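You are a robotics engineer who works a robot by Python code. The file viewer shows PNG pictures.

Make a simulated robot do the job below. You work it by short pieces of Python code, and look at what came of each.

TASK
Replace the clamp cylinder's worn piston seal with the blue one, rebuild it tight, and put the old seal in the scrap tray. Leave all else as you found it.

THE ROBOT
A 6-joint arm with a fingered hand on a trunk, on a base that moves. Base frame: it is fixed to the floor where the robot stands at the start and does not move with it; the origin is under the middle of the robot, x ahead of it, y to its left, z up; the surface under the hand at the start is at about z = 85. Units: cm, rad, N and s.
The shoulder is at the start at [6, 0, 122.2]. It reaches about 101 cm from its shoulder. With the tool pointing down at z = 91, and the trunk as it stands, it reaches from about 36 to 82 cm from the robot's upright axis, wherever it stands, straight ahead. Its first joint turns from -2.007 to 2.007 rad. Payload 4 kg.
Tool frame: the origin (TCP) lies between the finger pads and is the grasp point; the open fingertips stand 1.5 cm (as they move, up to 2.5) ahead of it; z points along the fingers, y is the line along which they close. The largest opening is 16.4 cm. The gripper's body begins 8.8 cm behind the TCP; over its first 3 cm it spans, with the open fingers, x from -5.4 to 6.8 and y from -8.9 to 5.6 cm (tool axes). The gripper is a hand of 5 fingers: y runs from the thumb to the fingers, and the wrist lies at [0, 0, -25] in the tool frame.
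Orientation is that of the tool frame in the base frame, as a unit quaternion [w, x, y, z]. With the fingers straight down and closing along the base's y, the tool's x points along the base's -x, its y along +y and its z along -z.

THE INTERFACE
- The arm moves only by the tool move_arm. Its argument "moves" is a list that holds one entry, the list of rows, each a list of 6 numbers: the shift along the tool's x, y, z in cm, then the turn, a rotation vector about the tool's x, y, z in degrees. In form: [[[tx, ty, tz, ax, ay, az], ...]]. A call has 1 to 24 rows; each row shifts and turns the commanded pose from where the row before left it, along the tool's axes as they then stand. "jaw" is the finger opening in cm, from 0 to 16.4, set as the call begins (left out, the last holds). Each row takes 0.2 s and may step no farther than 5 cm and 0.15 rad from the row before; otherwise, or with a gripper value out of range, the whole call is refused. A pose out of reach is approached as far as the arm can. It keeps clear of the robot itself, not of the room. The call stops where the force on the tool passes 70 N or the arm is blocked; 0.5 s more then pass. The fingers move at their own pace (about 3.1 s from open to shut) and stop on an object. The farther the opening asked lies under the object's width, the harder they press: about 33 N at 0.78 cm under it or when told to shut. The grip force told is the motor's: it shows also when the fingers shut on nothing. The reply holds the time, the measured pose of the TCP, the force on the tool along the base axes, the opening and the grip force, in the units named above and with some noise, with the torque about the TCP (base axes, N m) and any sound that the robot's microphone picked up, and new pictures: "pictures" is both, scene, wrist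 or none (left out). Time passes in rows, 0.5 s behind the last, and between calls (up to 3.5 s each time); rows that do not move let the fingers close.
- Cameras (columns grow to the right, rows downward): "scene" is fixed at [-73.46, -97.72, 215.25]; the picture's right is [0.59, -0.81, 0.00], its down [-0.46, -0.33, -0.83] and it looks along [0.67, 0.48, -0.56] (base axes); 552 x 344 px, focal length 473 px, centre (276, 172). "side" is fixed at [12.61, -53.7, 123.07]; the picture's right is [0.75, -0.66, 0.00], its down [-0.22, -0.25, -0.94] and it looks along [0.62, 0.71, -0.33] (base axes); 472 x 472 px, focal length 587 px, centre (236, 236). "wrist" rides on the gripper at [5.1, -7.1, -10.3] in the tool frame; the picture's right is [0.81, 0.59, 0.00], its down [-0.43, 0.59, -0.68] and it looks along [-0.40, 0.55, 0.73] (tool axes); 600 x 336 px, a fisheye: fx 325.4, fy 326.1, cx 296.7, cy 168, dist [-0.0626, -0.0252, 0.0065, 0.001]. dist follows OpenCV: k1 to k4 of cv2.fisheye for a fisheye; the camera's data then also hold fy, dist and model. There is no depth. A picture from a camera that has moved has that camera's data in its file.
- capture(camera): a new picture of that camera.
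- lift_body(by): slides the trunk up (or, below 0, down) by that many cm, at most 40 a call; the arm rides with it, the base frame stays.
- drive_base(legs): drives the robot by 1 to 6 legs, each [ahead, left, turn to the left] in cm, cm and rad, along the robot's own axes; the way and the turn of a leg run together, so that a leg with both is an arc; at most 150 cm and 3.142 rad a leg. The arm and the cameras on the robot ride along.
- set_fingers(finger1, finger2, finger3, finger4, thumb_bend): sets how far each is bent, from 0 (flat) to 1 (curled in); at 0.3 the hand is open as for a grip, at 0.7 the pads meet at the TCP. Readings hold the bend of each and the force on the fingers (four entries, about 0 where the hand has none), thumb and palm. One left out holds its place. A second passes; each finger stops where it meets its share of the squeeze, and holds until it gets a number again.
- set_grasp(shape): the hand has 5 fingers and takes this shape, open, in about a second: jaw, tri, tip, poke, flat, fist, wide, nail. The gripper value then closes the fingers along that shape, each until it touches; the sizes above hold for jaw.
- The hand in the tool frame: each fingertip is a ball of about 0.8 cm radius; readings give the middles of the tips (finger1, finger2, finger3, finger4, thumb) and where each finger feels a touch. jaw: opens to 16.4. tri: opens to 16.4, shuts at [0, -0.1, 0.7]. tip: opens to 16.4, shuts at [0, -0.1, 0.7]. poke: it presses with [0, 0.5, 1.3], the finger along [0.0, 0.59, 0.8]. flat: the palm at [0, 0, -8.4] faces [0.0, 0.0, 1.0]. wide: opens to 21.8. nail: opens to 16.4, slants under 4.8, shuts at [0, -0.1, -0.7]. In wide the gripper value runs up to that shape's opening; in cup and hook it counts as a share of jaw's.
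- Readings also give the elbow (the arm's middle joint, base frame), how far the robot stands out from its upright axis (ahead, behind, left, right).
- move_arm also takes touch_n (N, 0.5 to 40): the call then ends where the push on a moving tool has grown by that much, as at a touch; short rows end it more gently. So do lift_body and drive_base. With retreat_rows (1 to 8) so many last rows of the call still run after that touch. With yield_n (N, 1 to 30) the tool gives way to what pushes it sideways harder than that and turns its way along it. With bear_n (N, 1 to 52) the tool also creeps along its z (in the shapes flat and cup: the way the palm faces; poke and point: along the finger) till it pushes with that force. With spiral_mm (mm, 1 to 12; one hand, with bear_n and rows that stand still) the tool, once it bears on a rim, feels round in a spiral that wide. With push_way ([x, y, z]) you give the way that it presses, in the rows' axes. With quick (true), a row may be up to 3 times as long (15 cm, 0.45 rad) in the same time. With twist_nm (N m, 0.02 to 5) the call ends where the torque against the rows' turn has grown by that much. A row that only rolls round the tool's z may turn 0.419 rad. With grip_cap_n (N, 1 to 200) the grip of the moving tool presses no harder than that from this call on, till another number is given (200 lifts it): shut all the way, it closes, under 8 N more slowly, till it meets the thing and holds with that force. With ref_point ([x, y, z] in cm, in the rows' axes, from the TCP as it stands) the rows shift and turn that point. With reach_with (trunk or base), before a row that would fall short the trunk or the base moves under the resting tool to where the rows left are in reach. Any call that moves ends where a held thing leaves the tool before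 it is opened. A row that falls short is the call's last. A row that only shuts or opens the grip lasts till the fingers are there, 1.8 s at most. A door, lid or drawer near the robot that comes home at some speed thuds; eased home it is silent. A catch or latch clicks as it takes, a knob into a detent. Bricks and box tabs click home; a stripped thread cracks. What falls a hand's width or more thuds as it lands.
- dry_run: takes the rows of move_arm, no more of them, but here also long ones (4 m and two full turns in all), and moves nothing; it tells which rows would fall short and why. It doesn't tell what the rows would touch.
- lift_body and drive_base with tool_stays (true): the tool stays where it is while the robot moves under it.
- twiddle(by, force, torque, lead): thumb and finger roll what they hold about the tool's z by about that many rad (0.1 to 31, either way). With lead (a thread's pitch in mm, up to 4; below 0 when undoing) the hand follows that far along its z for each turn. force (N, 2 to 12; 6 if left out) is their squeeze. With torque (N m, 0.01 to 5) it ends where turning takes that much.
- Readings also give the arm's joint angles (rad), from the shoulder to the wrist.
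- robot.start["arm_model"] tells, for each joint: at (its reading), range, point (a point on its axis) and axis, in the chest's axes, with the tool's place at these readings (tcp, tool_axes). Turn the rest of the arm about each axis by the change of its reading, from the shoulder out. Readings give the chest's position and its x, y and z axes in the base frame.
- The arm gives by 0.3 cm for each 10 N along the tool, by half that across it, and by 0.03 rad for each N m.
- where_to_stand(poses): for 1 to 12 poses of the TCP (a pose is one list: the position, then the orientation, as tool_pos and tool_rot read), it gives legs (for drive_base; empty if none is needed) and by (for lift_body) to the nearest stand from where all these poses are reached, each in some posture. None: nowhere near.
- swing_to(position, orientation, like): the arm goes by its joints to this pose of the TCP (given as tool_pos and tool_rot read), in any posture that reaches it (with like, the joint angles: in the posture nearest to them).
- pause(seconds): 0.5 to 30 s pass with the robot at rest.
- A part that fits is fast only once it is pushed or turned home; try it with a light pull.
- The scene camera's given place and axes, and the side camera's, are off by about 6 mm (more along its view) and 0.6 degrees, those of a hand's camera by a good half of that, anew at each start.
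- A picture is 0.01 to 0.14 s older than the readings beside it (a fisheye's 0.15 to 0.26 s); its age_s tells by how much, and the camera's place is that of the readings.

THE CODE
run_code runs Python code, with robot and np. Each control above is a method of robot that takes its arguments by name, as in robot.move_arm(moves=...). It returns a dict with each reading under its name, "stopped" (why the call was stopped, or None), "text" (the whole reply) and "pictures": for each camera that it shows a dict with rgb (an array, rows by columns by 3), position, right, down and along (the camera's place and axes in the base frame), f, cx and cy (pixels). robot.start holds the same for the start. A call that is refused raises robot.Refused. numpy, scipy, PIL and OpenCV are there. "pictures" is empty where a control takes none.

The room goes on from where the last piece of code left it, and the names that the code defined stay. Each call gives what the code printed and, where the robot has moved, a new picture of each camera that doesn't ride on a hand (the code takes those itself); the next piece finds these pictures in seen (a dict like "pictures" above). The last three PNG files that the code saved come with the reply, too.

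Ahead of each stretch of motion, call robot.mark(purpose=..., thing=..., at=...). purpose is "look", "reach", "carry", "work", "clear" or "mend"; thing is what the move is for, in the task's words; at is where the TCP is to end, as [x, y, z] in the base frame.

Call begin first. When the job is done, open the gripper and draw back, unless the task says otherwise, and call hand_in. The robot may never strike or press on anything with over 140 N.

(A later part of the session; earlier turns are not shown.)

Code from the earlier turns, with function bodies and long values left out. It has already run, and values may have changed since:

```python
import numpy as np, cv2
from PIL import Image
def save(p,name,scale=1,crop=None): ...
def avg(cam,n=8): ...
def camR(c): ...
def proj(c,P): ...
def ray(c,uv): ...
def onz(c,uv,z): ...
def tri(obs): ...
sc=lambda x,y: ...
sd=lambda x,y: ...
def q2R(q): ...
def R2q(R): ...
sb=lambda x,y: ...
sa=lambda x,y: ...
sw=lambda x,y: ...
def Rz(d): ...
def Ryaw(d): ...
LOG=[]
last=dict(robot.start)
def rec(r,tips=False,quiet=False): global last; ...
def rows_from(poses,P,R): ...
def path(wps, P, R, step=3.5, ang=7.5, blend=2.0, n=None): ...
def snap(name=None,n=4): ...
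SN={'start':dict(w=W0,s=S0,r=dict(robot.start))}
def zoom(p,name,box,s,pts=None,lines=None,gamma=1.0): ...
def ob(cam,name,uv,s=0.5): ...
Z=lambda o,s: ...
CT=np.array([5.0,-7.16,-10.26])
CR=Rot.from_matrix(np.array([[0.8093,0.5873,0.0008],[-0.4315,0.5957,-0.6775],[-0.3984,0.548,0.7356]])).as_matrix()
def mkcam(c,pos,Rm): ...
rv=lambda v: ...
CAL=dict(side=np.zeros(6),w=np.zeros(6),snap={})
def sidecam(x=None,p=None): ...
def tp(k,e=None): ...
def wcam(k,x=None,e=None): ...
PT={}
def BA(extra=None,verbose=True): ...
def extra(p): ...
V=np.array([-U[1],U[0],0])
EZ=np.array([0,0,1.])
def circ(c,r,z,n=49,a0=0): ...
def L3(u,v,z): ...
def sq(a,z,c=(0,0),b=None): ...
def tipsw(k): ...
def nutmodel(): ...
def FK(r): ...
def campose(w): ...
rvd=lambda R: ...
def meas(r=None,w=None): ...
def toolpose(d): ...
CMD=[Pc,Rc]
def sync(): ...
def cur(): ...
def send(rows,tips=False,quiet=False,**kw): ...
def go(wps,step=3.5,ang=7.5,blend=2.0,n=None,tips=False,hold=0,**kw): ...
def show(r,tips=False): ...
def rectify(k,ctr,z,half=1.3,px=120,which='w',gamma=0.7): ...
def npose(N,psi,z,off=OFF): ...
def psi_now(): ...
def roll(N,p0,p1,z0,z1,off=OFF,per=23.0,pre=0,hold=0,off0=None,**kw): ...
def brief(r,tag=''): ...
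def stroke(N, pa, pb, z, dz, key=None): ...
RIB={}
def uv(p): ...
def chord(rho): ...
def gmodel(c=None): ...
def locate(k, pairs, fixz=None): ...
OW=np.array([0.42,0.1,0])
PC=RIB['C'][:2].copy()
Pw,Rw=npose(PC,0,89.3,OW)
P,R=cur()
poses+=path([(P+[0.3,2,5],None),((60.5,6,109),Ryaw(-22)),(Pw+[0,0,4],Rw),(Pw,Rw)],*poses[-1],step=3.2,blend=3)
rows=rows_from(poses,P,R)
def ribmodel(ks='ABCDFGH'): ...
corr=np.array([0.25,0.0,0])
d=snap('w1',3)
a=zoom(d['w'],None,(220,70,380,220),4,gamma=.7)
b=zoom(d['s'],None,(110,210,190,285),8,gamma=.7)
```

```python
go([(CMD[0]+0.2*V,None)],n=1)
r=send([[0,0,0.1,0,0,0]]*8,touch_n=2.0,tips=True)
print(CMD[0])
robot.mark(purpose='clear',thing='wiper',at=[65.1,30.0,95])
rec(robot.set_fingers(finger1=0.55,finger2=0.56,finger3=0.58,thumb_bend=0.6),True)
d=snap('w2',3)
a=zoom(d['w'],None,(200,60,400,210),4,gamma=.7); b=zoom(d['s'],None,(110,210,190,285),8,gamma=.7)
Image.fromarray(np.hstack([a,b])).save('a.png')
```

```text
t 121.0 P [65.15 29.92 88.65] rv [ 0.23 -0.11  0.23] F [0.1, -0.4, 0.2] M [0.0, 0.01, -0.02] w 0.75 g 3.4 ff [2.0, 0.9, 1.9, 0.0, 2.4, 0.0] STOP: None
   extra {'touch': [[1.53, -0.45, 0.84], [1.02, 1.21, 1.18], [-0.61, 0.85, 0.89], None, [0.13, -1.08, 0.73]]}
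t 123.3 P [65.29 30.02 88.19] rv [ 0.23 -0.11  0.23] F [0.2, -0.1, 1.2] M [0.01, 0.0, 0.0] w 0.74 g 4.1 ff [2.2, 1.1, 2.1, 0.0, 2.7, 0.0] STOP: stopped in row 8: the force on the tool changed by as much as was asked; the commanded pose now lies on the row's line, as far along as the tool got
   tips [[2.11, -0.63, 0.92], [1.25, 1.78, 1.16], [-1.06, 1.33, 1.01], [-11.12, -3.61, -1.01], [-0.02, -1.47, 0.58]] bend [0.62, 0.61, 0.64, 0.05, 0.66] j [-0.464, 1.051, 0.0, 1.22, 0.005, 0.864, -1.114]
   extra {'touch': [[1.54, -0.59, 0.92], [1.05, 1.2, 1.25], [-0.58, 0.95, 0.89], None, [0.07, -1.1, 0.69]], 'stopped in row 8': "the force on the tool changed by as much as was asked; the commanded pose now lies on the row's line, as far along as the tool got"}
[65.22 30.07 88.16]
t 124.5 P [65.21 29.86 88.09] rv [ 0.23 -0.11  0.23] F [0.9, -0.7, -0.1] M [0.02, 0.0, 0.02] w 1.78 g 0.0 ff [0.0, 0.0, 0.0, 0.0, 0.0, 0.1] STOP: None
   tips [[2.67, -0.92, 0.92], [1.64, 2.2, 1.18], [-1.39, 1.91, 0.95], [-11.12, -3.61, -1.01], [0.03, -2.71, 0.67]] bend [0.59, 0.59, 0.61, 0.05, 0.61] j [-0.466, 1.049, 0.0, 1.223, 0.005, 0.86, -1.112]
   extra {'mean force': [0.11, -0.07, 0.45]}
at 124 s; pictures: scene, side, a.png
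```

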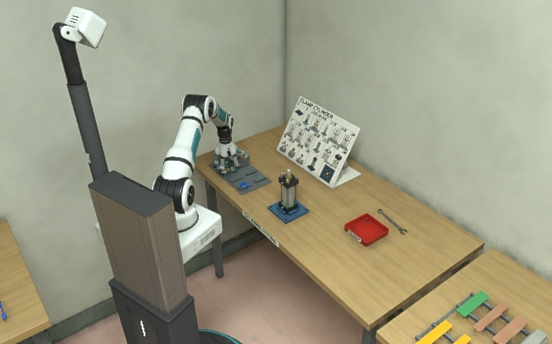

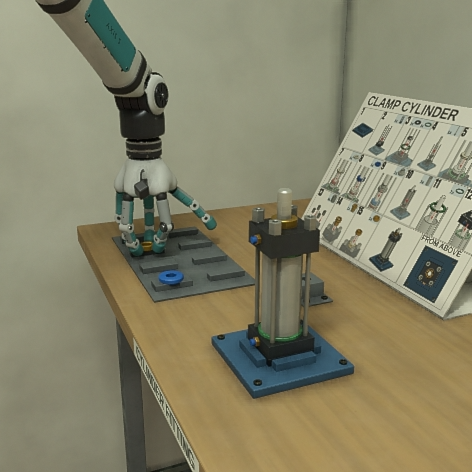

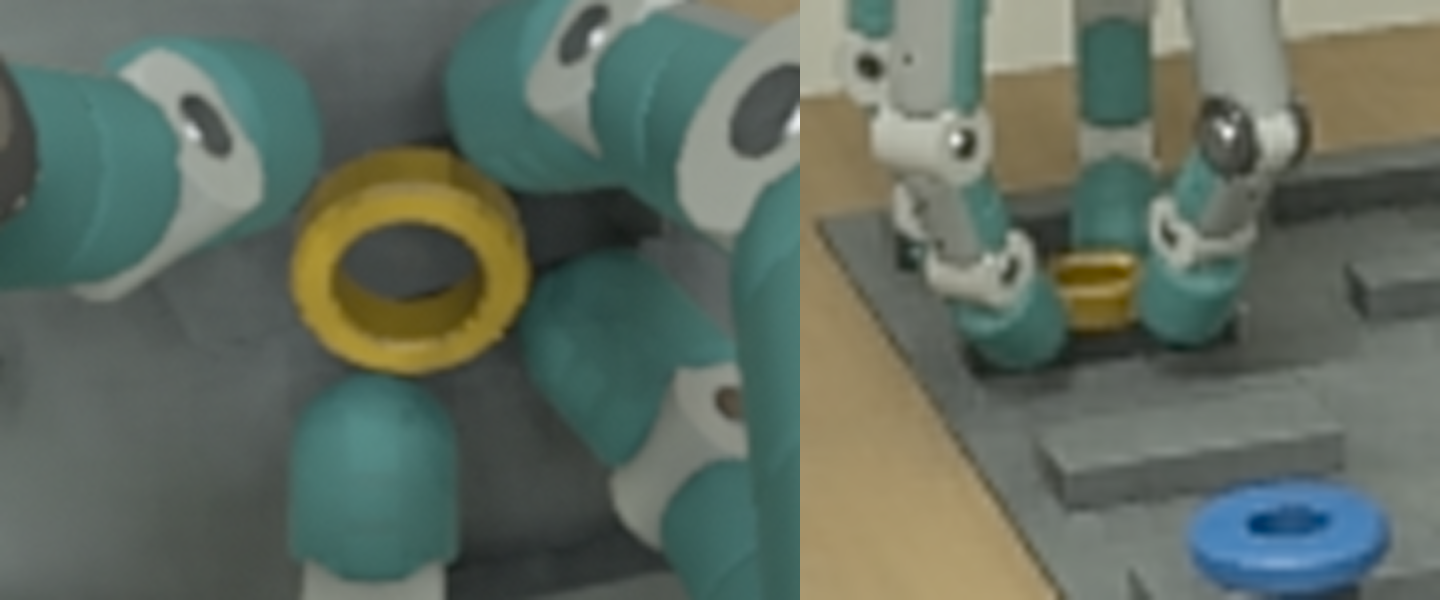

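```python
WIP=dict(P=meas()[0].copy(),psi=0,off=OW.copy()); print(WIP)
NUT={k:PT['n'+k][:2].copy() for k in 'LFRB'}
AXD={k:np.degrees(np.arctan2(*(np.mean(list(NUT.values()),0)-NUT[k])[::-1])) for k in NUT}; print(NUT,AXD)
OFF=np.array([0.1,-0.03,0])
Pn,Rn=npose(NUT['L'],-81,106.6,OFF); P,R=cur()
robot.mark(purpose='reach',thing='left tie-rod nut',at=[float(Pn[0]),float(Pn[1]),104.1])
go([(P+[0,0,4],None),((58.5,3,107),Ryaw(-65)),(Pn+[0,1.5,1.5],Rn),(Pn,Rn)],step=3.2,blend=2.5,jaw=4.2,grip_cap_n=12,tips=True)
rec(robot.set_fingers(finger1=0.05,finger3=0.1,finger4=0.05,finger2=0.655,thumb_bend=0.655),True)
d=snap('e0',4)
zoom(d['w'],'a.png',(190,30,410,240),4,lines=[proj(wcam('e0'),m) for m in nutmodel()],pts=proj(wcam('e0'),tipsw('e0')),gamma=.7); print(CMD[0],tp('e0')[0])
```

```text
{'P': array([65.11, 29.99, 88.15]), 'psi': 0, 'off': array([0.42, 0.1 , 0.  ])}
{'L': array([56.69, -7.04]), 'F': array([ 55.35, -11.09]), 'R': array([ 59.42, -12.43]), 'B': array([60.74, -8.37])} {'L': np.float64(-63.1336193719839), 'F': np.float64(26.659355312122106), 'R': np.float64(116.90877717505658), 'B': np.float64(-153.1742722576345)}
t 128.2 P [ 56.76  -7.45 106.76] rv [  0.    -0.37 -81.08] F [0.5, -0.4, 1.0] M [-0.01, 0.02, 0.03] w 4.2 g 0.1 ff [0.0, 0.0, 0.3, 0.1, 0.1, 0.0] STOP: None
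   tips [[11.23, -3.7, -1.06], [1.62, 2.31, 0.76], [-1.77, 2.41, 0.57], [-11.34, -3.74, -1.07], [0.04, -2.87, 0.57]] bend [0.0, 0.6, 0.6, 0.0, 0.6] j [0.147, 0.38, 0.0, 1.847, -0.002, 0.908, -0.3]
t 129.4 P [ 56.76  -7.44 106.77] rv [  0.    -0.5  -81.08] F [-1.3, -0.1, -0.5] M [0.05, 0.0, -0.01] w 10.17 g 0.0 ff [0.0, 0.0, 0.1, 0.0, 0.1, 0.0] STOP: None
   tips [[11.44, -3.68, -1.23], [1.16, 1.51, 0.64], [-3.14, 4.36, 1.04], [-11.14, -3.48, -0.95], [0.0, -1.82, 0.7]] bend [0.0, 0.65, 0.47, 0.03, 0.65] j [0.145, 0.38, 0.0, 1.847, -0.003, 0.908, -0.298]
   extra {'mean force': [0.04, 0.04, 0.09]}
[ 56.74  -7.14 106.6 ] [ 56.85  -7.3  106.79]
at 129 s; pictures: scene, side, a.png
```

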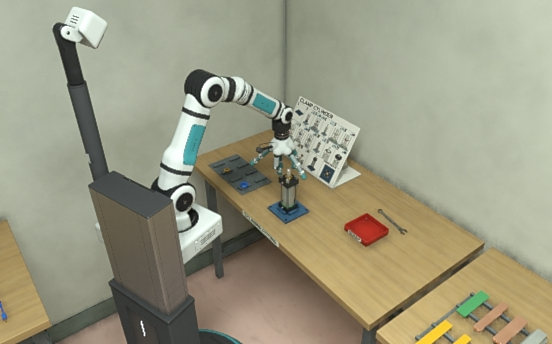

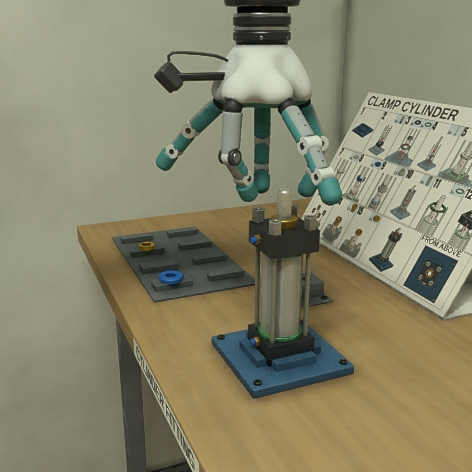

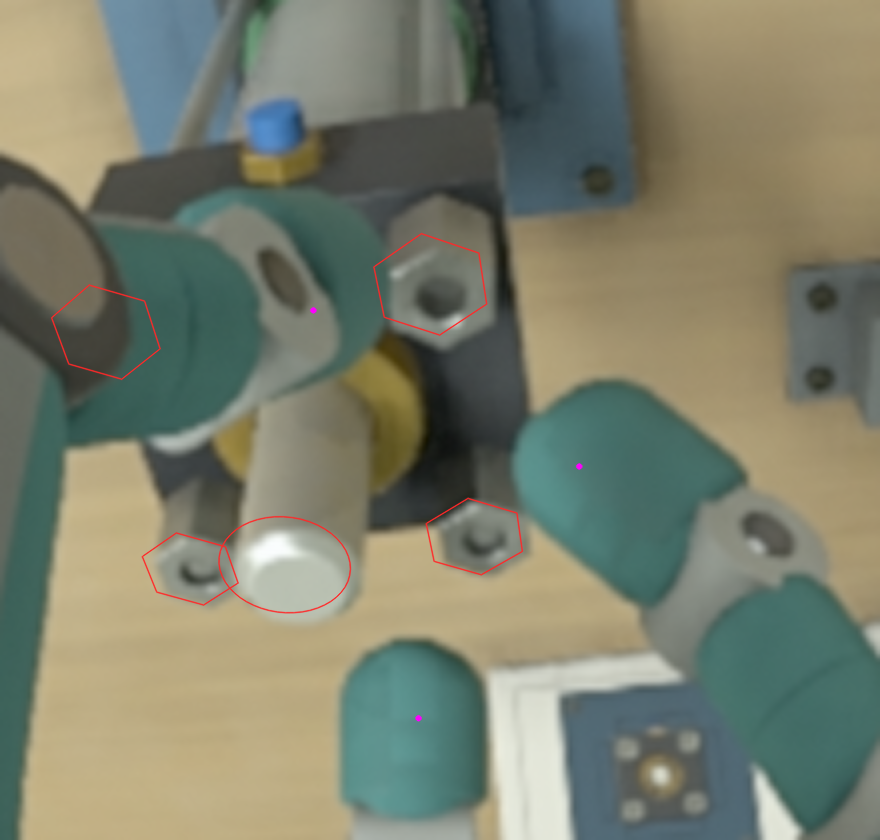

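```python
def toolcam(w):
    x=CAL['w']; return mkcam(w,CT+x[:3],CR@rv(x[3:]).T)
def rect_tool(w,ctr,zt,half=1.5,px=40):
    a=w['f32'] if 'f32' in w else w['rgb'].astype(np.float32)
    n=int(2*half*px); g=(np.arange(n)+.5)/px-half; X,Y=np.meshgrid(g,g)
    uvp=(proj(toolcam(w),np.c_[ctr[0]+X.ravel(),ctr[1]+Y.ravel(),np.full(n*n,zt)])-0.5).astype(np.float32)
    return cv2.remap(a,uvp[:,0].reshape(n,n),uvp[:,1].reshape(n,n),cv2.INTER_CUBIC)
def find_nut(w,ctr,zt,rng=0.55,viz=None):
    px=40; half=rng+0.95; im=rect_tool(w,ctr,zt,half,px); g=cv2.GaussianBlur(im.mean(2),(0,0),1)
    gx=cv2.Sobel(g,cv2.CV_32F,1,0)/8; gy=cv2.Sobel(g,cv2.CV_32F,0,1)/8
    n=g.shape[0]; c0=n/2-0.5; s=np.arange(-rng,rng+1e-6,0.025)*px; CX,CY=np.meshgrid(c0+s,c0+s)
    smp=lambda I,x,y:cv2.remap(I,(CX+x*px).astype(np.float32),(CY+y*px).astype(np.float32),cv2.INTER_LINEAR)
    hole=0
    for t in np.linspace(0,2*np.pi,24,endpoint=False):
        hole=hole+np.clip(smp(gx,.31*np.cos(t),.31*np.sin(t))*np.cos(t)+smp(gy,.31*np.cos(t),.31*np.sin(t))*np.sin(t),-3,4)/24
    best=(-9,)
    for a in range(0,60,3):
        e=0
        for k in range(6):
            t=np.radians(a+60*k); c,s_=np.cos(t),np.sin(t)
            for l in(-.22,0,.22):
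                x,y=.65*c-l*s_,.65*s_+l*c; e=e+np.minimum(np.abs(smp(gx,x,y)*c+smp(gy,x,y)*s_),4)/18
        T=hole+0.7*e; i=np.unravel_index(T.argmax(),T.shape)
        if T[i]>best[0]: best=(T[i],(CX[i]-c0)/px,(CY[i]-c0)/px,a,hole[i])
    if viz is not None:
        o=cv2.resize((255*(np.clip(im,0,255)/255)**.7).astype(np.uint8),None,fx=2,fy=2); t=np.radians(best[3]+30+60*np.arange(7))
        cv2.polylines(o,[np.int32(np.c_[n+2*px*(best[1]+.75*np.cos(t)),n+2*px*(best[2]+.75*np.sin(t))])],False,(255,0,0),1,cv2.LINE_AA); viz.append(o)
    return np.array([ctr[0]+best[1],ctr[1]+best[2],zt]),best[3],float(best[0]),float(best[4])
vz=[]
for k,zt in [('nL2',103.6),('nL4',103.6),('b1',103.68),('b4',103.7),('c3',103.8),('d0',103.87),('e0',103.9)]:
    P,R=tp(k); e=R.T@(np.r_[NUT['L'],zt]-P); print(k,e,find_nut(SN[k]['w'],e,e[2],viz=vz))
Image.fromarray(np.hstack(vz)).save('a.png')
```

```text
nL2 [-0.14 -0.02  0.2 ] (array([-0.14, -0.04,  0.2 ]), 3, 6.2894900025857945, 3.720862634346189)
nL4 [0.11 0.01 0.34] (array([-0.04,  0.01,  0.34]), 51, 6.0784655039580056, 3.5774256476180386)
b1 [ 0.12 -0.28  0.21] (array([ 0.37, -0.23,  0.21]), 9, 6.570557115435115, 3.7757269129769937)
b4 [ 0.36 -0.13  0.01] (array([ 0.36, -0.28,  0.01]), 21, 6.646041411664845, 3.8911950903831602)
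c3 [ 0.3  -0.22  0.16] (array([ 0.57, -0.14,  0.16]), 0, 6.719848533316324, 3.919848533316324)
d0 [ 0.32 -0.09  0.28] (array([ 0.57, -0.12,  0.28]), 0, 6.788251674204204, 3.988251674204204)
e0 [ 0.3  -0.13  2.88] (array([ 0.42, -0.06,  2.88]), 15, 6.438142847696744, 3.989810471121714)
at 129 s; pictures: a.png
```

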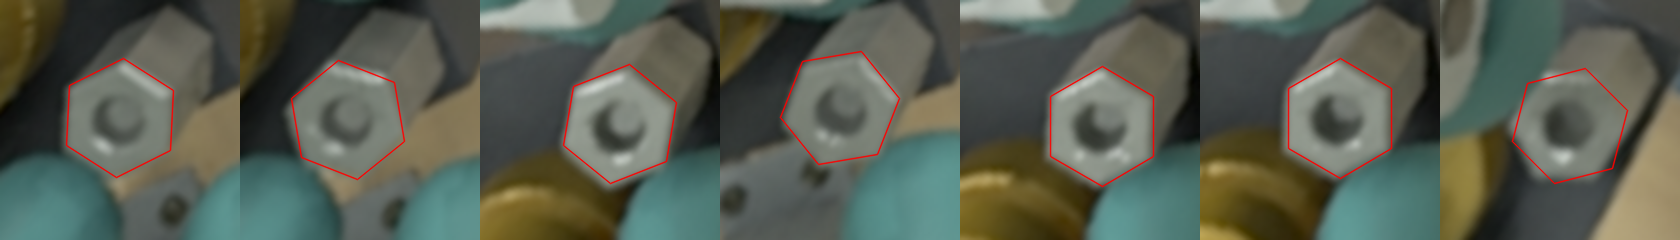

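```python
class Trk:
    def __init__(s,X,sg=(.2,.2,.12)): s.X=np.array(X,float); s.C=np.diag(np.array(sg)**2); s.ang=None
    def obs(s,w,viz=None):
        P,R=cur(); e=R.T@(s.X-P); q,a,sc,ho=find_nut(w,e,e[2],viz=viz)
        if sc<4.6 or ho<2.4: return None,sc
        o=P+R@(CT+CAL['w'][:3]); d=P+R@q-o; d/=np.linalg.norm(d)
        b1=np.cross(d,EZ); b1/=np.linalg.norm(b1); H=np.array([b1,np.cross(d,b1)])
        K=s.C@H.T@np.linalg.inv(H@s.C@H.T+np.eye(2)*0.1**2); s.X=s.X+K@(H@(o-s.X)); s.C=(np.eye(3)-K@H)@s.C
        s.C+=np.diag([.025,.025,.02])**2
        A=R@np.array([np.cos(np.radians(a)),np.sin(np.radians(a)),0]); s.ang=np.degrees(np.arctan2(A[1],A[0]))%60
        return q,sc
def wpic(): return robot.capture(camera='wrist')['pictures']['wrist']
CL=dict(finger2=0.75,thumb_bend=0.725); OP=dict(finger2=0.652,thumb_bend=0.652)
PITCH=0.125; DZ=0.27; ST=dict(psi=-81.)
def turn(T,p1,dz=0,**kw):
    z0=CMD[0][2]; r=roll(T.X[:2],ST['psi'],p1,z0,T.X[2]+DZ+dz,off=OFF,per=23.9,quiet=True,**kw); ST['psi']=p1; return r
def ratchet(T,pa,pb,n,tag='',side=None,viz=None):
    tot=0
    for i in range(n):
        if abs(ST['psi']-pa)>1 and not ST.pop('grip_here',False): turn(T,pa)
        q0,s0=T.obs(wpic(),viz); a0=T.ang
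        if side is not None: side.append(avg('side',2))
        rec(robot.set_fingers(**CL),quiet=True)
        dpsi=pb-ST['psi']; T.X[2]+=PITCH*dpsi/360*0.9
        r=turn(T,pb)
        rec(robot.set_fingers(**OP),quiet=True)
        q1,s1=T.obs(wpic(),viz)
        da=None
        if q0 is not None and q1 is not None:
            ex=dpsi*0.88; da=ex+((T.ang-a0-ex+30)%60-30); tot+=da
        print(tag,i,'t',r['time_s'],'F',r['force'],'Mz',r['moment'][2],'ff',r['finger forces'][1],r['finger forces'][4],'q',None if q0 is None else q0[:2],None if q1 is None else q1[:2],'turned',None if da is None else round(da),'X',T.X,r['stopped'] or '',{k:v for k,v in r.items() if 'sound' in k or 'hear' in k} or '')
        if r['stopped'] or abs(r['force'][2])>9: break
    return tot
TL=Trk(np.r_[NUT['L'],103.9]-(tp('e0')[0]-CMD[0])*[0,0,1]); print(TL.obs(SN['e0']['w']),TL.X)
rec(robot.pause(seconds=2.0),True)
Pn,Rn=npose(TL.X[:2],-81,TL.X[2]+DZ,OFF)
go([(Pn+[0,0,1.5],Rn),(Pn,Rn)],step=0.8,blend=.3,tips=True)
robot.mark(purpose='work',thing='left tie-rod nut',at=[float(x) for x in Pn])
ST['grip_here']=True; sdv=[]; vz=[]
print(ratchet(TL,-138,-24,4,'L',sdv,vz))
Image.fromarray(np.hstack(vz)).save('a.png')
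Image.fromarray(np.hstack([zoom(s,None,(248,195,288,235),8,gamma=.7) for s in sdv])).save('b.png')
```

```text
(array([ 0.43, -0.05,  2.89]), 6.448431612483408) [ 56.65  -6.8  103.68]
t 131.4 P [ 56.76  -7.44 106.77] rv [  0.    -0.5  -81.08] F [0.0, -0.4, 0.2] M [-0.02, -0.03, -0.02] w 10.17 g 0.0 ff [0.1, 0.0, 0.0, 0.1, 0.0, 0.1] STOP: None
   tips [[11.44, -3.68, -1.23], [1.16, 1.51, 0.64], [-6.19, 8.37, -0.22], [-11.02, -3.52, -0.97], [0.0, -1.82, 0.7]] bend [0.0, 0.65, 0.19, 0.1, 0.65] j [0.145, 0.38, 0.0, 1.847, -0.003, 0.908, -0.298]
   extra {'mean force': [-0.05, 0.04, 0.02]}
t 132.7 P [ 56.73  -7.08 104.04] rv [  0.    -0.5  -81.08] F [0.3, 0.0, 0.5] M [0.02, -0.01, 0.02] w 10.17 g 0.1 ff [0.2, 0.0, 0.1, 0.0, 0.0, 0.0] STOP: None
   tips [[11.44, -3.68, -1.23], [1.16, 1.51, 0.64], [-6.66, 9.16, -0.84], [-11.02, -3.52, -0.97], [0.0, -1.82, 0.7]] bend [0.0, 0.65, 0.1, 0.1, 0.65] j [0.138, 0.421, 0.0, 1.866, -0.003, 0.85, -0.291]
L 0 t 135.3 F [-1.6, 1.3, 0.8] Mz 0.04 ff 1.4 0.7 q [ 0.13 -0.05] [-0.09 -0.07] turned 35 X [ 56.71  -6.89 103.64] stopped in row 3: the held thing left the tool; the commanded pose is now the measured one 
35.15124111032311
at 137 s; pictures: scene, side, a.png, b.png
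```

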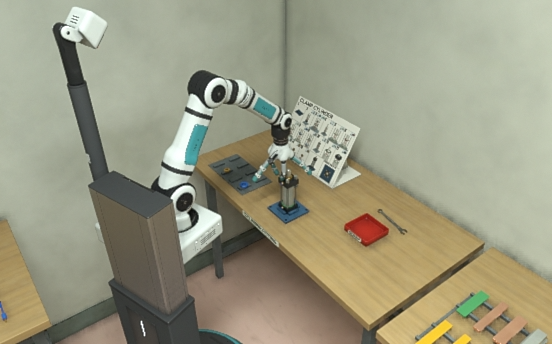

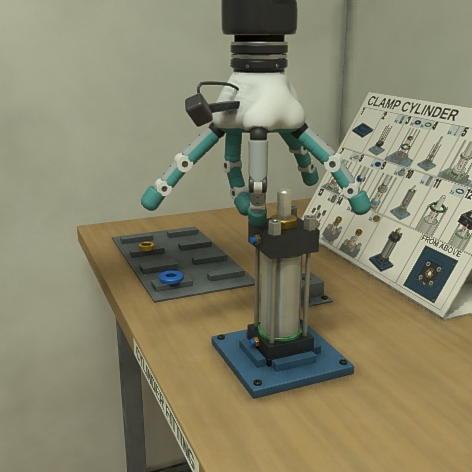

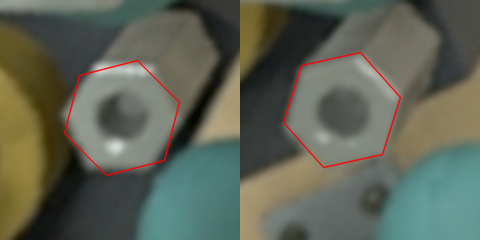

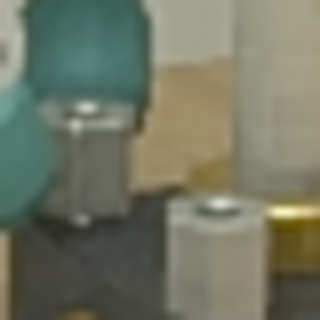

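```python
for r in LOG[-3:]: show(r,True)
print(psi_now(),CMD[0])
```

```text
t 134.0 P [ 56.69  -7.09 104.23] rv [ -0.12  -0.37 -80.99] F [-2.9, 0.4, 1.3] M [0.0, 0.02, 0.06] w 10.37 g 4.9 ff [0.0, 3.7, 0.1, 0.0, 6.7, 0.0] STOP: None
   tips [[11.44, -3.68, -1.23], [0.76, 1.16, 0.74], [-6.66, 9.16, -0.84], [-11.02, -3.52, -0.97], [0.0, -0.79, 0.79]] bend [0.0, 0.67, 0.1, 0.1, 0.7] j [0.138, 0.421, 0.0, 1.866, -0.003, 0.852, -0.291]
   extra {'mean force': [-1.12, 0.35, 0.03], 'touch': [None, [0.25, 0.91, 0.68], None, None, [0.08, -0.34, 0.88]]}
t 135.3 P [ 56.75  -7.13 104.08] rv [ -0.47   0.   -42.82] F [-1.6, 1.3, 0.8] M [-0.01, -0.01, 0.04] w 10.32 g 1.0 ff [0.0, 1.4, 0.0, 0.1, 0.7, 0.0] STOP: stopped in row 3: the held thing left the tool; the commanded pose is now the measured one
   tips [[11.44, -3.68, -1.23], [0.67, 0.86, 0.4], [-6.66, 9.16, -0.84], [-11.02, -3.52, -0.97], [0.08, -1.23, 0.8]] bend [0.0, 0.7, 0.1, 0.1, 0.69] j [0.138, 0.424, 0.0, 1.862, -0.005, 0.857, -0.958]
   extra {'touch': [None, [-0.03, 0.65, 0.44], None, None, [-0.21, -0.48, 0.79]], 'stopped in row 3': 'the held thing left the tool; the commanded pose is now the measured one'}
t 136.6 P [ 56.75  -6.96 104.03] rv [ -0.35  -0.12 -42.67] F [-0.2, -1.1, -0.1] M [-0.01, 0.01, 0.04] w 10.2 g 0.1 ff [0.1, 0.1, 0.1, 0.1, 0.0, 0.0] STOP: None
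   tips [[11.44, -3.68, -1.23], [1.09, 1.52, 0.56], [-6.66, 9.16, -0.84], [-11.02, -3.52, -0.97], [-0.06, -1.92, 0.75]] bend [0.0, 0.65, 0.1, 0.1, 0.65] j [0.138, 0.424, 0.0, 1.862, -0.005, 0.855, -0.962]
   extra {'mean force': [-0.94, 0.1, 0.0]}
-42.849001807557315 [ 56.71  -6.93 104.05]
at 137 s; pictures: none, as the robot has not moved
```

```python
OFF=np.array([0.40,-0.13,0])
def unwrap(p,ref): return ref+((p-ref+180)%360-180)
def turn(T,p1,dz=0,**kw):
    z0=CMD[0][2]; r=roll(T.X[:2],ST['psi'],p1,z0,T.X[2]+DZ+dz,off=OFF,per=23.9,quiet=True,**kw)
    ST['psi']=unwrap(psi_now(),p1)
    if r['stopped']: T.C+=np.diag([.12,.12,.1])**2
    return r
ST['psi']=psi_now()
TL=Trk([56.69,-7.02,103.85]); print(TL.obs(wpic()),TL.X)
sdv=[]; vz=[]
print(ratchet(TL,-133,-29,5,'L',sdv,vz))
Image.fromarray(np.vstack([np.hstack(vz[0::2]),np.hstack(vz[1::2])])).save('a.png')
Image.fromarray(np.hstack([zoom(s,None,(248,195,288,235),8,gamma=.7) for s in sdv])).save('b.png')
```

```text
(array([-0.  , -0.16,  0.2 ]), 6.61133688696119) [ 56.64  -7.03 103.83]
Traceback (most recent call last):
  File "code40", line 21, in ratchet
    if abs(ST['psi']-pa)>1 and not ST.pop('grip_here',False): turn(T,pa)
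                                                              ~~~~^^^^^^
  File "code42", line 5, in turn
    z0=CMD[0][2]; r=roll(T.X[:2],ST['psi'],p1,z0,T.X[2]+DZ+dz,off=OFF,per=23.9,quiet=True,**kw)
                    ~~~~^^^^^^^^^^^^^^^^^^^^^^^^^^^^^^^^^^^^^^^^^^^^^^^^^^^^^^^^^^^^^^^^^^^^^^^
  File "code21", line 10, in roll
    return send([[0]*6]*pre+rows_from(poses,P,R)+[[0]*6]*hold,**kw)
  File "code13", line 19, in send
    r=rec(robot.move_arm(moves=[[[float(x) for x in w] for w in rows]],**kw),tips,quiet)
          ~~~~~~~~~~~~~~^^^^^^^^^^^^^^^^^^^^^^^^^^^^^^^^^^^^^^^^^^^^^^^^^^^^
Refused: row 1 steps farther than a row can; nothing moved
at 137 s; pictures: scene, side
```

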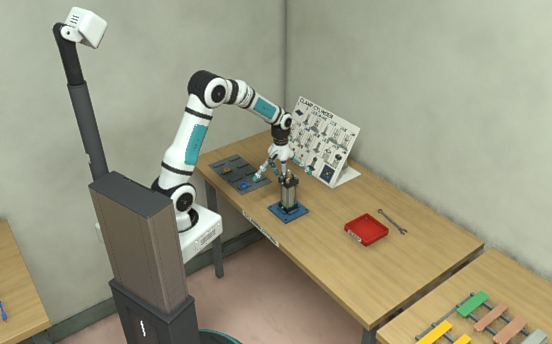

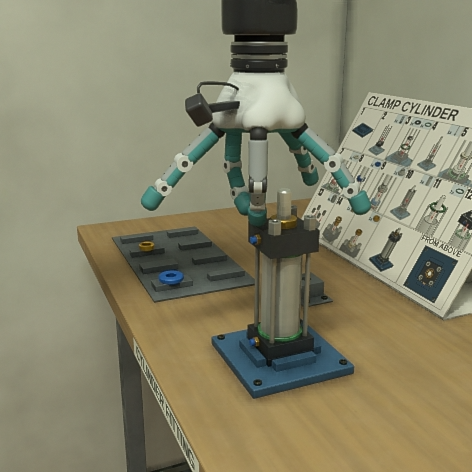

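```python
def roll(N,p0,p1,z0,z1,off=OFF,per=23.0,pre=0,hold=0,off0=None,**kw):
    P,R=cur(); off0=off if off0 is None else off0; tilt=np.degrees(np.arccos(min(1,-R[2,2]))); D=abs(p1-p0)
    f0=min(1,7/max(D,1e-6)) if tilt>0.01 else 0
    n=int(np.ceil(D*(1-f0)/per)); fs=([f0] if f0 else [])+[f0+(1-f0)*(i+1)/n for i in range(n)]
    poses=[npose(N,p0+(p1-p0)*f,z0+(z1-z0)*f,off0+(off-off0)*f) for f in fs]
    return send([[0]*6]*pre+rows_from(poses,P,R)+[[0]*6]*hold,**kw)
sdv=[]; vz=[]
print(ratchet(TL,-133,-29,5,'L',sdv,vz))
Image.fromarray(np.vstack([np.hstack(vz[0::2]),np.hstack(vz[1::2])])).save('a.png')
Image.fromarray(np.hstack([zoom(s,None,(248,195,288,235),8,gamma=.7) for s in sdv])).save('b.png')
```

```text
Traceback (most recent call last):
  File "code40", line 26, in ratchet
    r=turn(T,pb)
  File "code42", line 5, in turn
    z0=CMD[0][2]; r=roll(T.X[:2],ST['psi'],p1,z0,T.X[2]+DZ+dz,off=OFF,per=23.9,quiet=True,**kw)
                    ~~~~^^^^^^^^^^^^^^^^^^^^^^^^^^^^^^^^^^^^^^^^^^^^^^^^^^^^^^^^^^^^^^^^^^^^^^^
  File "code43", line 7, in roll
    return send([[0]*6]*pre+rows_from(poses,P,R)+[[0]*6]*hold,**kw)
  File "code13", line 19, in send
    r=rec(robot.move_arm(moves=[[[float(x) for x in w] for w in rows]],**kw),tips,quiet)
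          ~~~~~~~~~~~~~~^^^^^^^^^^^^^^^^^^^^^^^^^^^^^^^^^^^^^^^^^^^^^^^^^^^^
Refused: row 1 steps farther than a row can; nothing moved
at 140 s; pictures: scene, side
```

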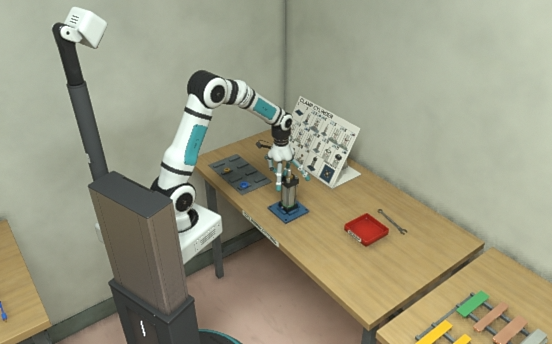

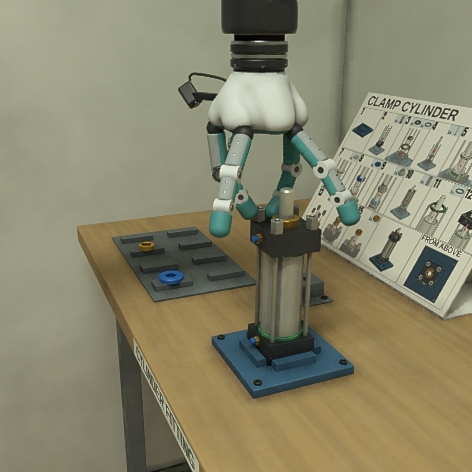

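```python
for r in LOG[-2:]: show(r,True)
print(TL.X,CMD[0],npose(TL.X[:2],-133,TL.X[2]+DZ,OFF)[0],ST)
d=snap('e1',3)
a=zoom(d['w'],None,(220,70,380,220),4,gamma=.7); b=zoom(d['s'],None,(235,175,325,250),8,gamma=.7,lines=[proj(sidecam(),m) for m in nutmodel()])
Image.fromarray(np.hstack([a,b,cv2.resize(vz[0],(600,600))])).save('a.png')
```

```text
t 138.1 P [ 56.4   -7.42 104.1 ] rv [   0.15    0.15 -132.97] F [0.1, 0.9, 0.5] M [-0.03, 0.0, 0.01] w 10.2 g 0.3 ff [0.0, 0.5, 0.0, 0.0, 0.0, 0.1] STOP: None
   tips [[11.44, -3.68, -1.23], [1.09, 1.47, 0.73], [-6.66, 9.16, -0.84], [-11.02, -3.52, -0.97], [-0.06, -1.92, 0.75]] bend [0.0, 0.65, 0.1, 0.1, 0.65] j [0.15, 0.415, 0.0, 1.873, 0.003, 0.852, 0.597]
   extra {'touch': [None, [0.66, 1.51, 1.02], None, None, None]}
t 139.4 P [ 56.4   -7.35 104.27] rv [  -0.      0.14 -132.46] F [-1.4, 1.2, 2.1] M [-0.02, -0.06, 0.05] w 10.42 g 8.3 ff [0.1, 8.3, 0.0, 0.1, 7.9, 0.0] STOP: None
   tips [[11.44, -3.68, -1.23], [1.0, 1.56, 0.95], [-6.66, 9.16, -0.84], [-11.02, -3.52, -0.97], [-0.01, -0.62, 0.62]] bend [0.0, 0.64, 0.1, 0.1, 0.71] j [0.15, 0.415, 0.0, 1.873, 0.005, 0.852, 0.59]
   extra {'mean force': [-0.47, 1.08, 1.41], 'touch': [None, [0.8, 1.25, 0.91], None, None, [0.4, -0.3, 0.56]]}
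[ 56.79  -6.96 103.76] [ 56.46  -7.42 104.1 ] [ 56.61  -7.34 104.03] {'psi': np.float64(-133.0)}
at 140 s; pictures: a.png
```

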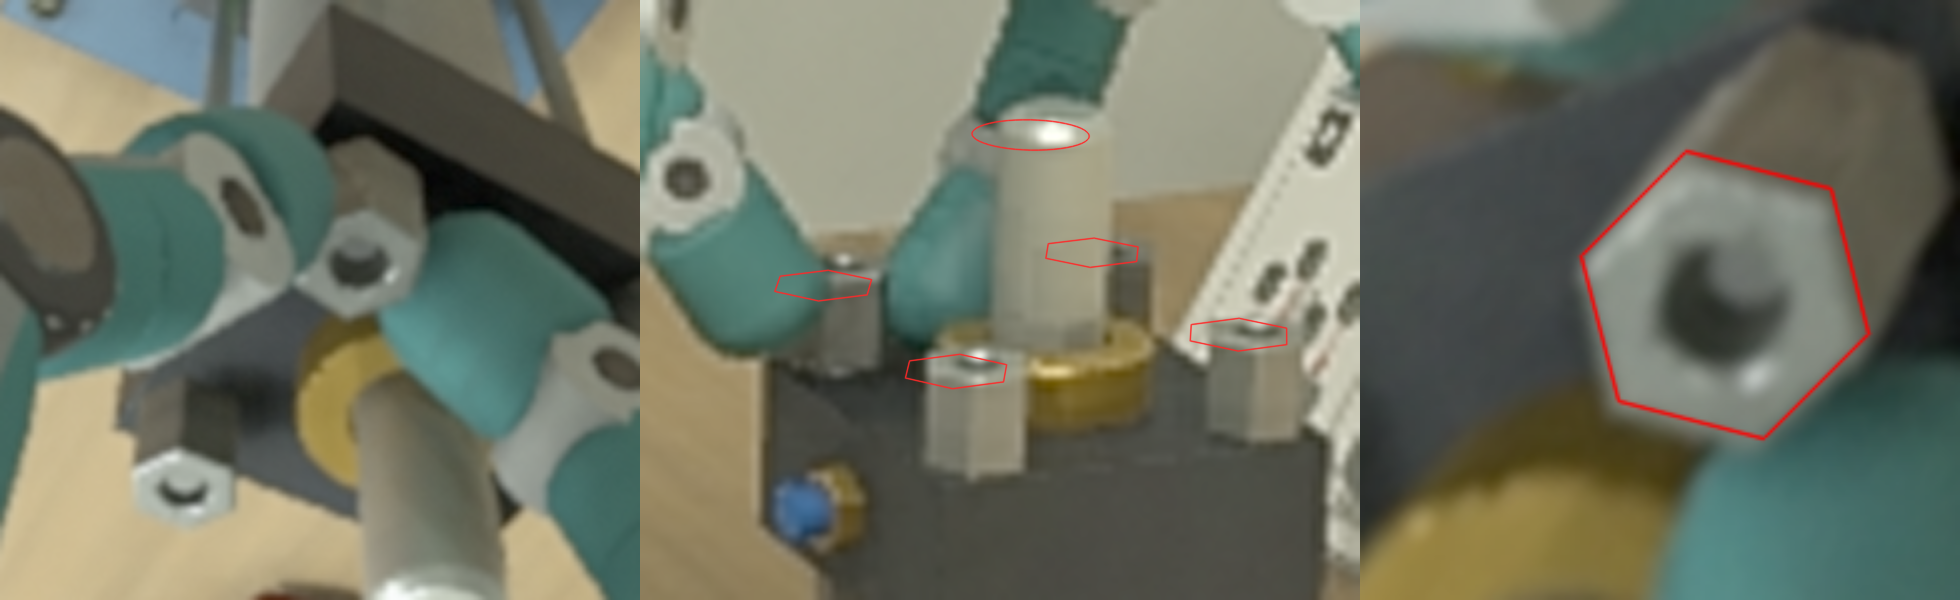

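```python
def roll(N,p0,p1,z0,z1,off=OFF,per=23.0,pre=0,hold=0,off0=None,**kw):
    P,R=cur(); tilt=np.degrees(np.arccos(min(1,-R[2,2]))); D=abs(p1-p0)
    c0=P+R@off; c1=np.array([N[0],N[1],z1]); f0=min(1,7/max(D,1e-6)) if tilt>0.01 else 0
    n=int(np.ceil(D*(1-f0)/per))
    for k in range(8):
        fs=([f0] if f0 else [])+[f0+(1-f0)*(i+1)/n for i in range(n)]
        poses=[npose(c0+(c1-c0)*f,p0+(p1-p0)*f,(c0+(c1-c0)*f)[2],off) for f in fs]
        try: return send([[0]*6]*pre+rows_from(poses,P,R)+[[0]*6]*hold,**kw)
        except robot.Refused as e: err=e; n+=1
    raise err
TL.X=np.array([56.72,-7.0,103.85])
r=turn(TL,-31,hold=2); show(r,True)
r=send([[0,0,-0.25,0,0,0],[0]*6,[0]*6,[0]*6],tips=True)
d=snap('e2',3)
a=zoom(d['w'],None,(220,70,380,220),4,gamma=.7); b=zoom(d['s'],None,(235,175,325,250),8,gamma=.7,lines=[proj(sidecam(),m) for m in nutmodel()])
Image.fromarray(np.hstack([a,b])).save('a.png')
```

```text
t 141.2 P [ 57.11  -7.2  103.95] rv [ -0.12  -0.12 -30.6 ] F [1.1, -2.0, 0.1] M [0.01, 0.0, 0.0] w 10.41 g 5.7 ff [0.0, 4.9, 0.1, 0.0, 6.9, 0.1] STOP: None
   tips [[11.44, -3.68, -1.23], [0.66, 1.73, 0.93], [-6.66, 9.16, -0.84], [-11.02, -3.52, -0.97], [-0.03, -0.43, 0.49]] bend [0.0, 0.64, 0.1, 0.1, 0.71] j [0.14, 0.431, 0.0, 1.852, -0.002, 0.857, -1.176]
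   extra {'mean force': [0.5, -2.05, 0.0], 'touch': [None, [0.44, 1.28, 0.88], None, None, [0.19, -0.03, 0.45]]}
t 142.1 P [ 57.1   -7.21 104.15] rv [ -0.12  -0.12 -30.74] F [0.7, -3.2, -2.2] M [0.02, -0.01, -0.01] w 10.42 g 5.8 ff [0.0, 4.3, 0.1, 0.0, 6.2, 0.0] STOP: None
   tips [[11.44, -3.68, -1.23], [0.67, 1.82, 0.93], [-6.66, 9.16, -0.84], [-11.02, -3.52, -0.97], [0.03, -0.47, 0.42]] bend [0.0, 0.63, 0.1, 0.1, 0.71] j [0.14, 0.428, 0.0, 1.852, -0.003, 0.859, -1.173]
   extra {'mean force': [1.11, -2.14, -2.9], 'touch': [None, [0.47, 1.32, 0.9], None, None, [0.18, -0.05, 0.49]]}
at 142 s; pictures: scene, side, a.png
```

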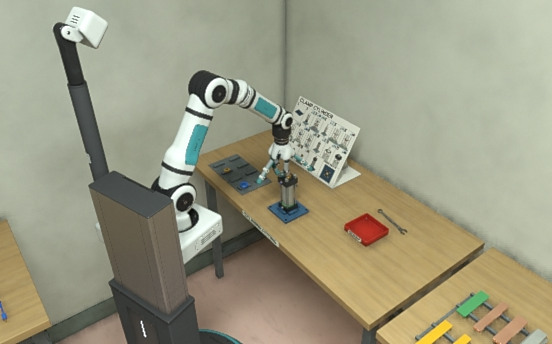

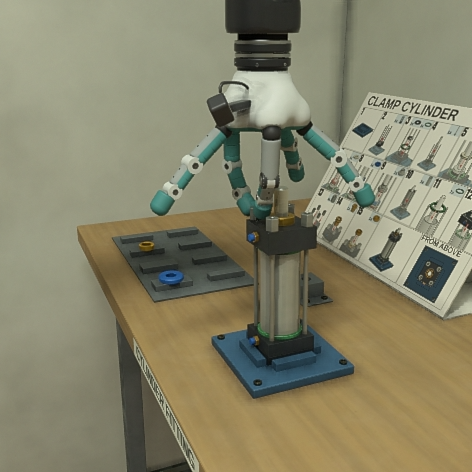

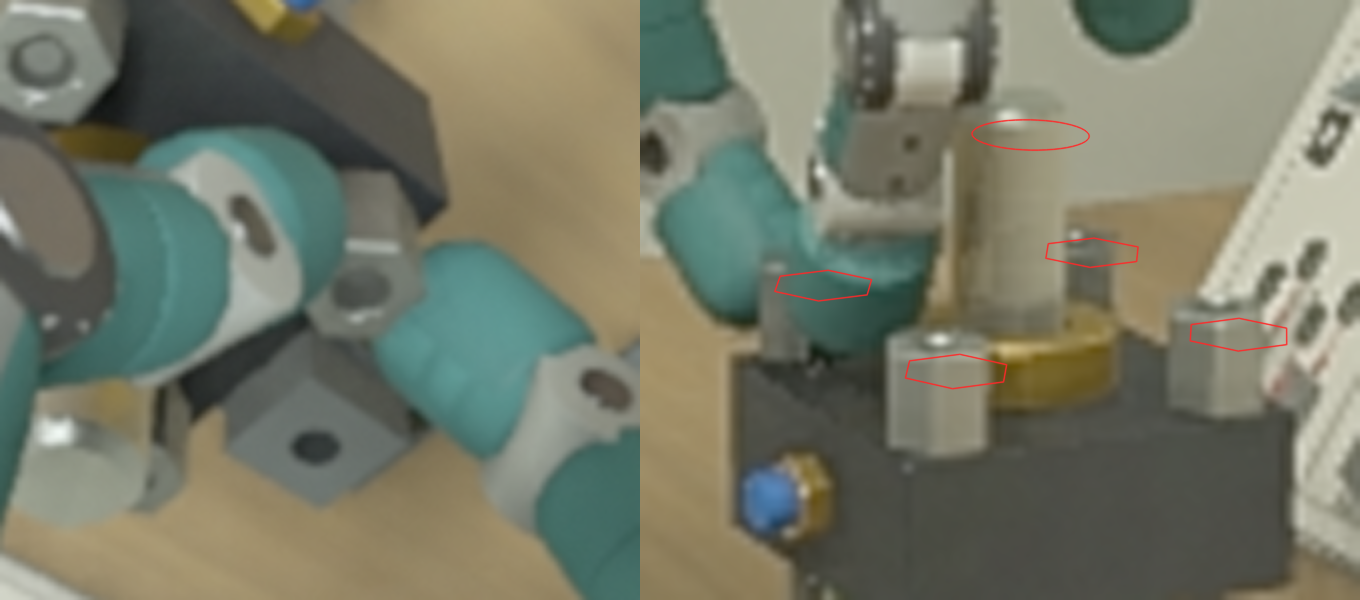

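```python
robot.mark(purpose='mend',thing='left tie-rod nut',at=[56.9,-7.7,104.0])
send([[0,-0.3,0.12,0,0,0],[0,-0.25,0.13,0,0,0]],grip_cap_n=20)
rec(robot.set_fingers(finger2=0.645,thumb_bend=0.645),True)
robot.mark(purpose='work',thing='left tie-rod nut',at=[56.7,-7.1,104.1])
CL=dict(finger2=0.76,thumb_bend=0.69); OP=dict(finger2=0.655,thumb_bend=0.655); DZ=0.3
TL=Trk([56.72,-7.0,103.85],(.1,.1,.1))
go([npose(TL.X[:2],-38,104.15,OFF)],n=2); ST['psi']=-38.
sdv=[]; vz=[]; n0=len(LOG)
print(ratchet(TL,-127,-33,3,'L',sdv,vz))
for r in LOG[n0+1:n0+3]: show(r,True)
Image.fromarray(np.vstack([np.hstack(vz[0::2]),np.hstack(vz[1::2])])).save('a.png')
Image.fromarray(np.hstack([zoom(s,None,(248,195,288,235),10,gamma=.7) for s in sdv+[SN['c5']['s']]])).save('b.png')
```

```text
t 143.0 P [ 57.03  -7.62 104.22] rv [ -0.12  -0.12 -30.74] F [1.0, -1.7, 2.0] M [0.04, 0.02, -0.04] w 10.05 g 5.0 ff [0.0, 4.0, 0.0, 0.0, 5.9, 0.0] STOP: None
   extra {'touch': [None, [0.53, 1.15, 0.89], None, None, [0.19, -0.12, 0.7]]}
t 144.1 P [ 56.79  -7.65 104.06] rv [ -0.12  -0.12 -30.74] F [0.2, 0.7, 0.3] M [0.05, -0.01, -0.05] w 9.8 g 0.1 ff [0.0, 0.1, 0.0, 0.0, 0.1, 0.0] STOP: None
   tips [[11.11, -3.58, -1.03], [1.36, 1.68, 0.66], [-6.66, 9.16, -0.84], [-11.02, -3.52, -0.97], [0.02, -2.05, 0.65]] bend [0.06, 0.64, 0.1, 0.1, 0.64] j [0.15, 0.424, 0.0, 1.861, -0.003, 0.853, -1.182]
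   extra {'mean force': [0.11, -0.57, 0.16]}
t 144.9 P [ 57.16  -7.19 104.1 ] rv [ -0.12  -0.23 -38.07] F [-0.4, 0.1, -0.8] M [0.01, 0.04, 0.03] w 9.8 g 0.1 ff [0.0, 0.1, 0.0, 0.0, 0.0, 0.1] STOP: None
L 0 t 148.7 F [0.7, -3.1, 0.5] Mz 0.02 ff 7.1 9.0 q [ 0.55 -0.1 ] [ 0.35 -0.35] turned 73 X [ 56.78  -7.04 103.81]  
L 1 t 153.2 F [-0.9, -2.3, 0.0] Mz -0.01 ff 5.6 7.6 q [ 0.53 -0.25] [ 0.35 -0.2 ] turned 76 X [ 56.79  -7.04 103.79]  
L 2 t 158.1 F [-0.7, -2.5, -1.0] Mz 0.0 ff 6.5 8.2 q [ 0.45 -0.23] [ 0.4  -0.13] turned 79 X [ 56.78  -7.02 103.8 ]  
228.00000000000006
t 147.4 P [ 56.59  -7.35 104.2 ] rv [  -0.     -0.14 -126.77] F [-1.6, 1.4, 0.1] M [0.02, -0.04, -0.03] w 10.04 g 7.8 ff [0.1, 7.1, 0.0, 0.1, 9.2, 0.0] STOP: None
   tips [[11.11, -3.58, -1.03], [0.91, 1.45, 0.67], [-6.66, 9.16, -0.84], [-11.02, -3.52, -0.97], [0.03, -0.96, 0.65]] bend [0.06, 0.66, 0.1, 0.1, 0.69] j [0.148, 0.417, 0.0, 1.868, 0.002, 0.855, 0.492]
   extra {'mean force': [-0.41, 0.77, 0.03], 'touch': [None, [0.8, 0.91, 0.74], None, None, [0.13, -0.28, 0.73]]}
t 148.7 P [ 57.27  -7.22 104.12] rv [  0.     0.   -32.88] F [0.7, -3.1, 0.5] M [0.02, 0.0, 0.02] w 10.04 g 7.8 ff [0.0, 7.1, 0.0, 0.1, 9.0, 0.0] STOP: None
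   tips [[11.11, -3.58, -1.03], [0.78, 1.52, 0.7], [-6.66, 9.16, -0.84], [-11.02, -3.52, -0.97], [0.06, -0.86, 0.57]] bend [0.06, 0.66, 0.1, 0.1, 0.69] j [0.141, 0.433, 0.0, 1.845, 0.002, 0.864, -1.141]
   extra {'touch': [None, [0.83, 0.93, 0.71], None, None, [0.09, -0.37, 0.57]]}
at 159 s; pictures: scene, side, a.png, b.png
```

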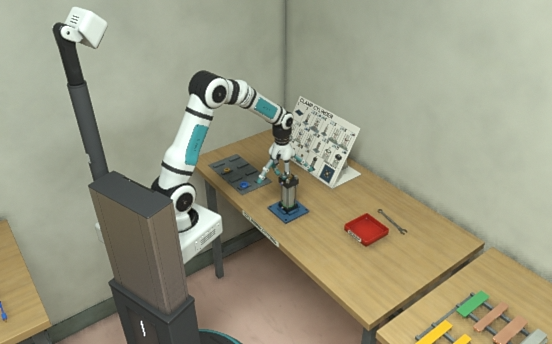

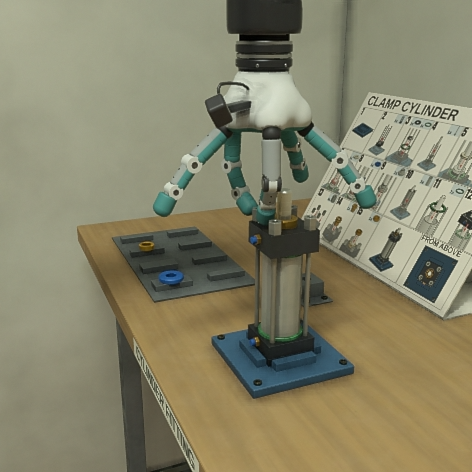

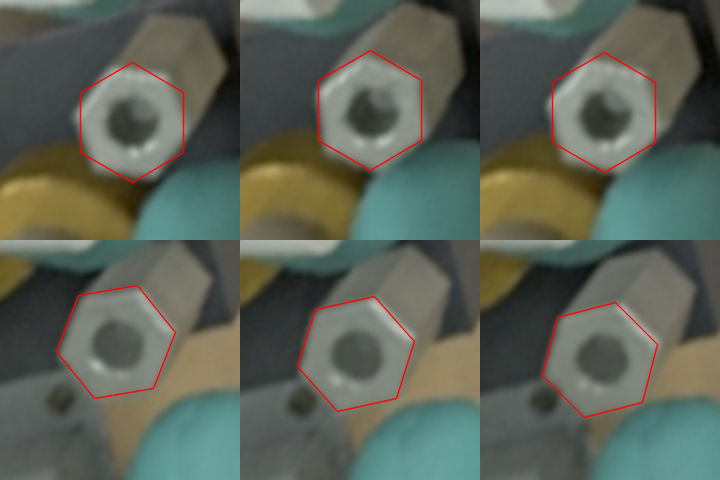

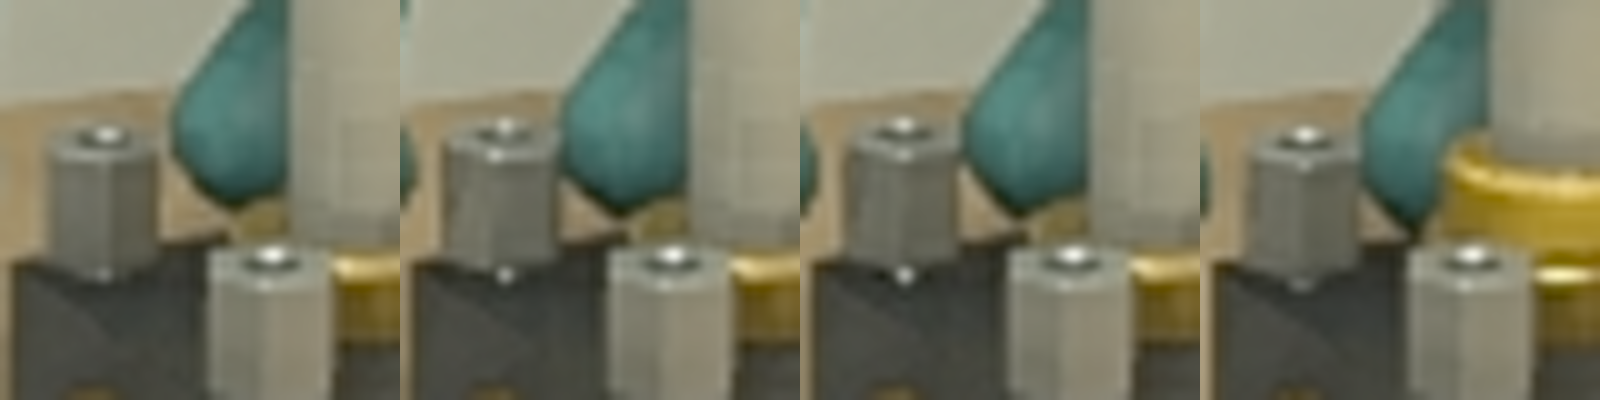

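```python
CL=dict(finger2=0.76,thumb_bend=0.682); OP=dict(finger2=0.65,thumb_bend=0.65); OFF=np.array([0.42,-0.02,0]); PITCH=0.1
def ratchet(T,pa,pb,n,tag='',side=None,viz=None,ev=1):
    for i in range(n):
        if abs(ST['psi']-pa)>1 and not ST.pop('grip_here',False): turn(T,pa)
        q0,s0=T.obs(wpic(),viz)
        if side is not None and i%ev==0: side.append(avg('side',2))
        rec(robot.set_fingers(**CL),quiet=True)
        dpsi=pb-ST['psi']; T.X[2]+=PITCH*np.sign(dpsi)*round(abs(dpsi)/60+0.1)/6
        r=turn(T,pb)
        r2=rec(robot.set_fingers(**OP),quiet=True)
        q1,s1=T.obs(wpic(),viz)
        print(tag,i,'t',r['time_s'],'F',r['force'],'Mz',r['moment'][2],'ff',r['finger forces'][1],r['finger forces'][4],'q',None if q0 is None else q0[:2],None if q1 is None else q1[:2],'X',T.X,r['stopped'] or '',{k:v for x in(r,r2) for k,v in x.items() if 'sound' in k or 'hear' in k} or '')
        if r['stopped'] or abs(r['force'][2])>9: return False
    return True
sdv=[]
ratchet(TL,-129,-29,7,'L',sdv,None,2)
Image.fromarray(np.hstack([zoom(s,None,(248,195,288,235),10,gamma=.7) for s in sdv])).save('b.png')
```

```text
L 0 t 163.0 F [1.4, -2.1, -0.6] Mz 0.0 ff 4.6 5.2 q [ 0.42 -0.09] [ 0.29 -0.02] X [ 56.79  -7.03 103.83]  
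L 1 t 168.5 F [2.5, 0.6, 0.5] Mz -0.05 ff 5.7 4.2 q [ 0.55 -0.09] [ 0.42 -0.04] X [ 56.81  -7.02 103.83]  
L 2 t 173.6 F [-1.3, 0.4, -0.9] Mz 0.01 ff 6.5 6.3 q [ 0.47 -0.14] [ 0.47 -0.12] X [ 56.79  -7.01 103.84]  
L 3 t 178.5 F [0.7, -2.0, -0.3] Mz 0.01 ff 5.9 6.9 q [ 0.4  -0.19] [ 0.29 -0.04] X [ 56.78  -7.02 103.86]  
L 4 t 183.7 F [-0.2, 1.9, 0.1] Mz -0.02 ff 5.5 5.0 q [ 0.52 -0.04] [ 0.42 -0.07] X [ 56.79  -7.02 103.87]  
L 5 t 188.8 F [0.5, 0.6, -0.4] Mz 0.02 ff 6.4 5.6 q [ 0.47 -0.02] [ 0.44 -0.04] X [ 56.8   -7.01 103.89]  
L 6 t 194.2 F [-0.3, 0.0, 0.2] Mz 0.01 ff 6.2 6.2 q [ 0.47 -0.07] [ 0.42 -0.09] X [ 56.8   -7.02 103.9 ]
at 195 s; pictures: scene, side, b.png
```

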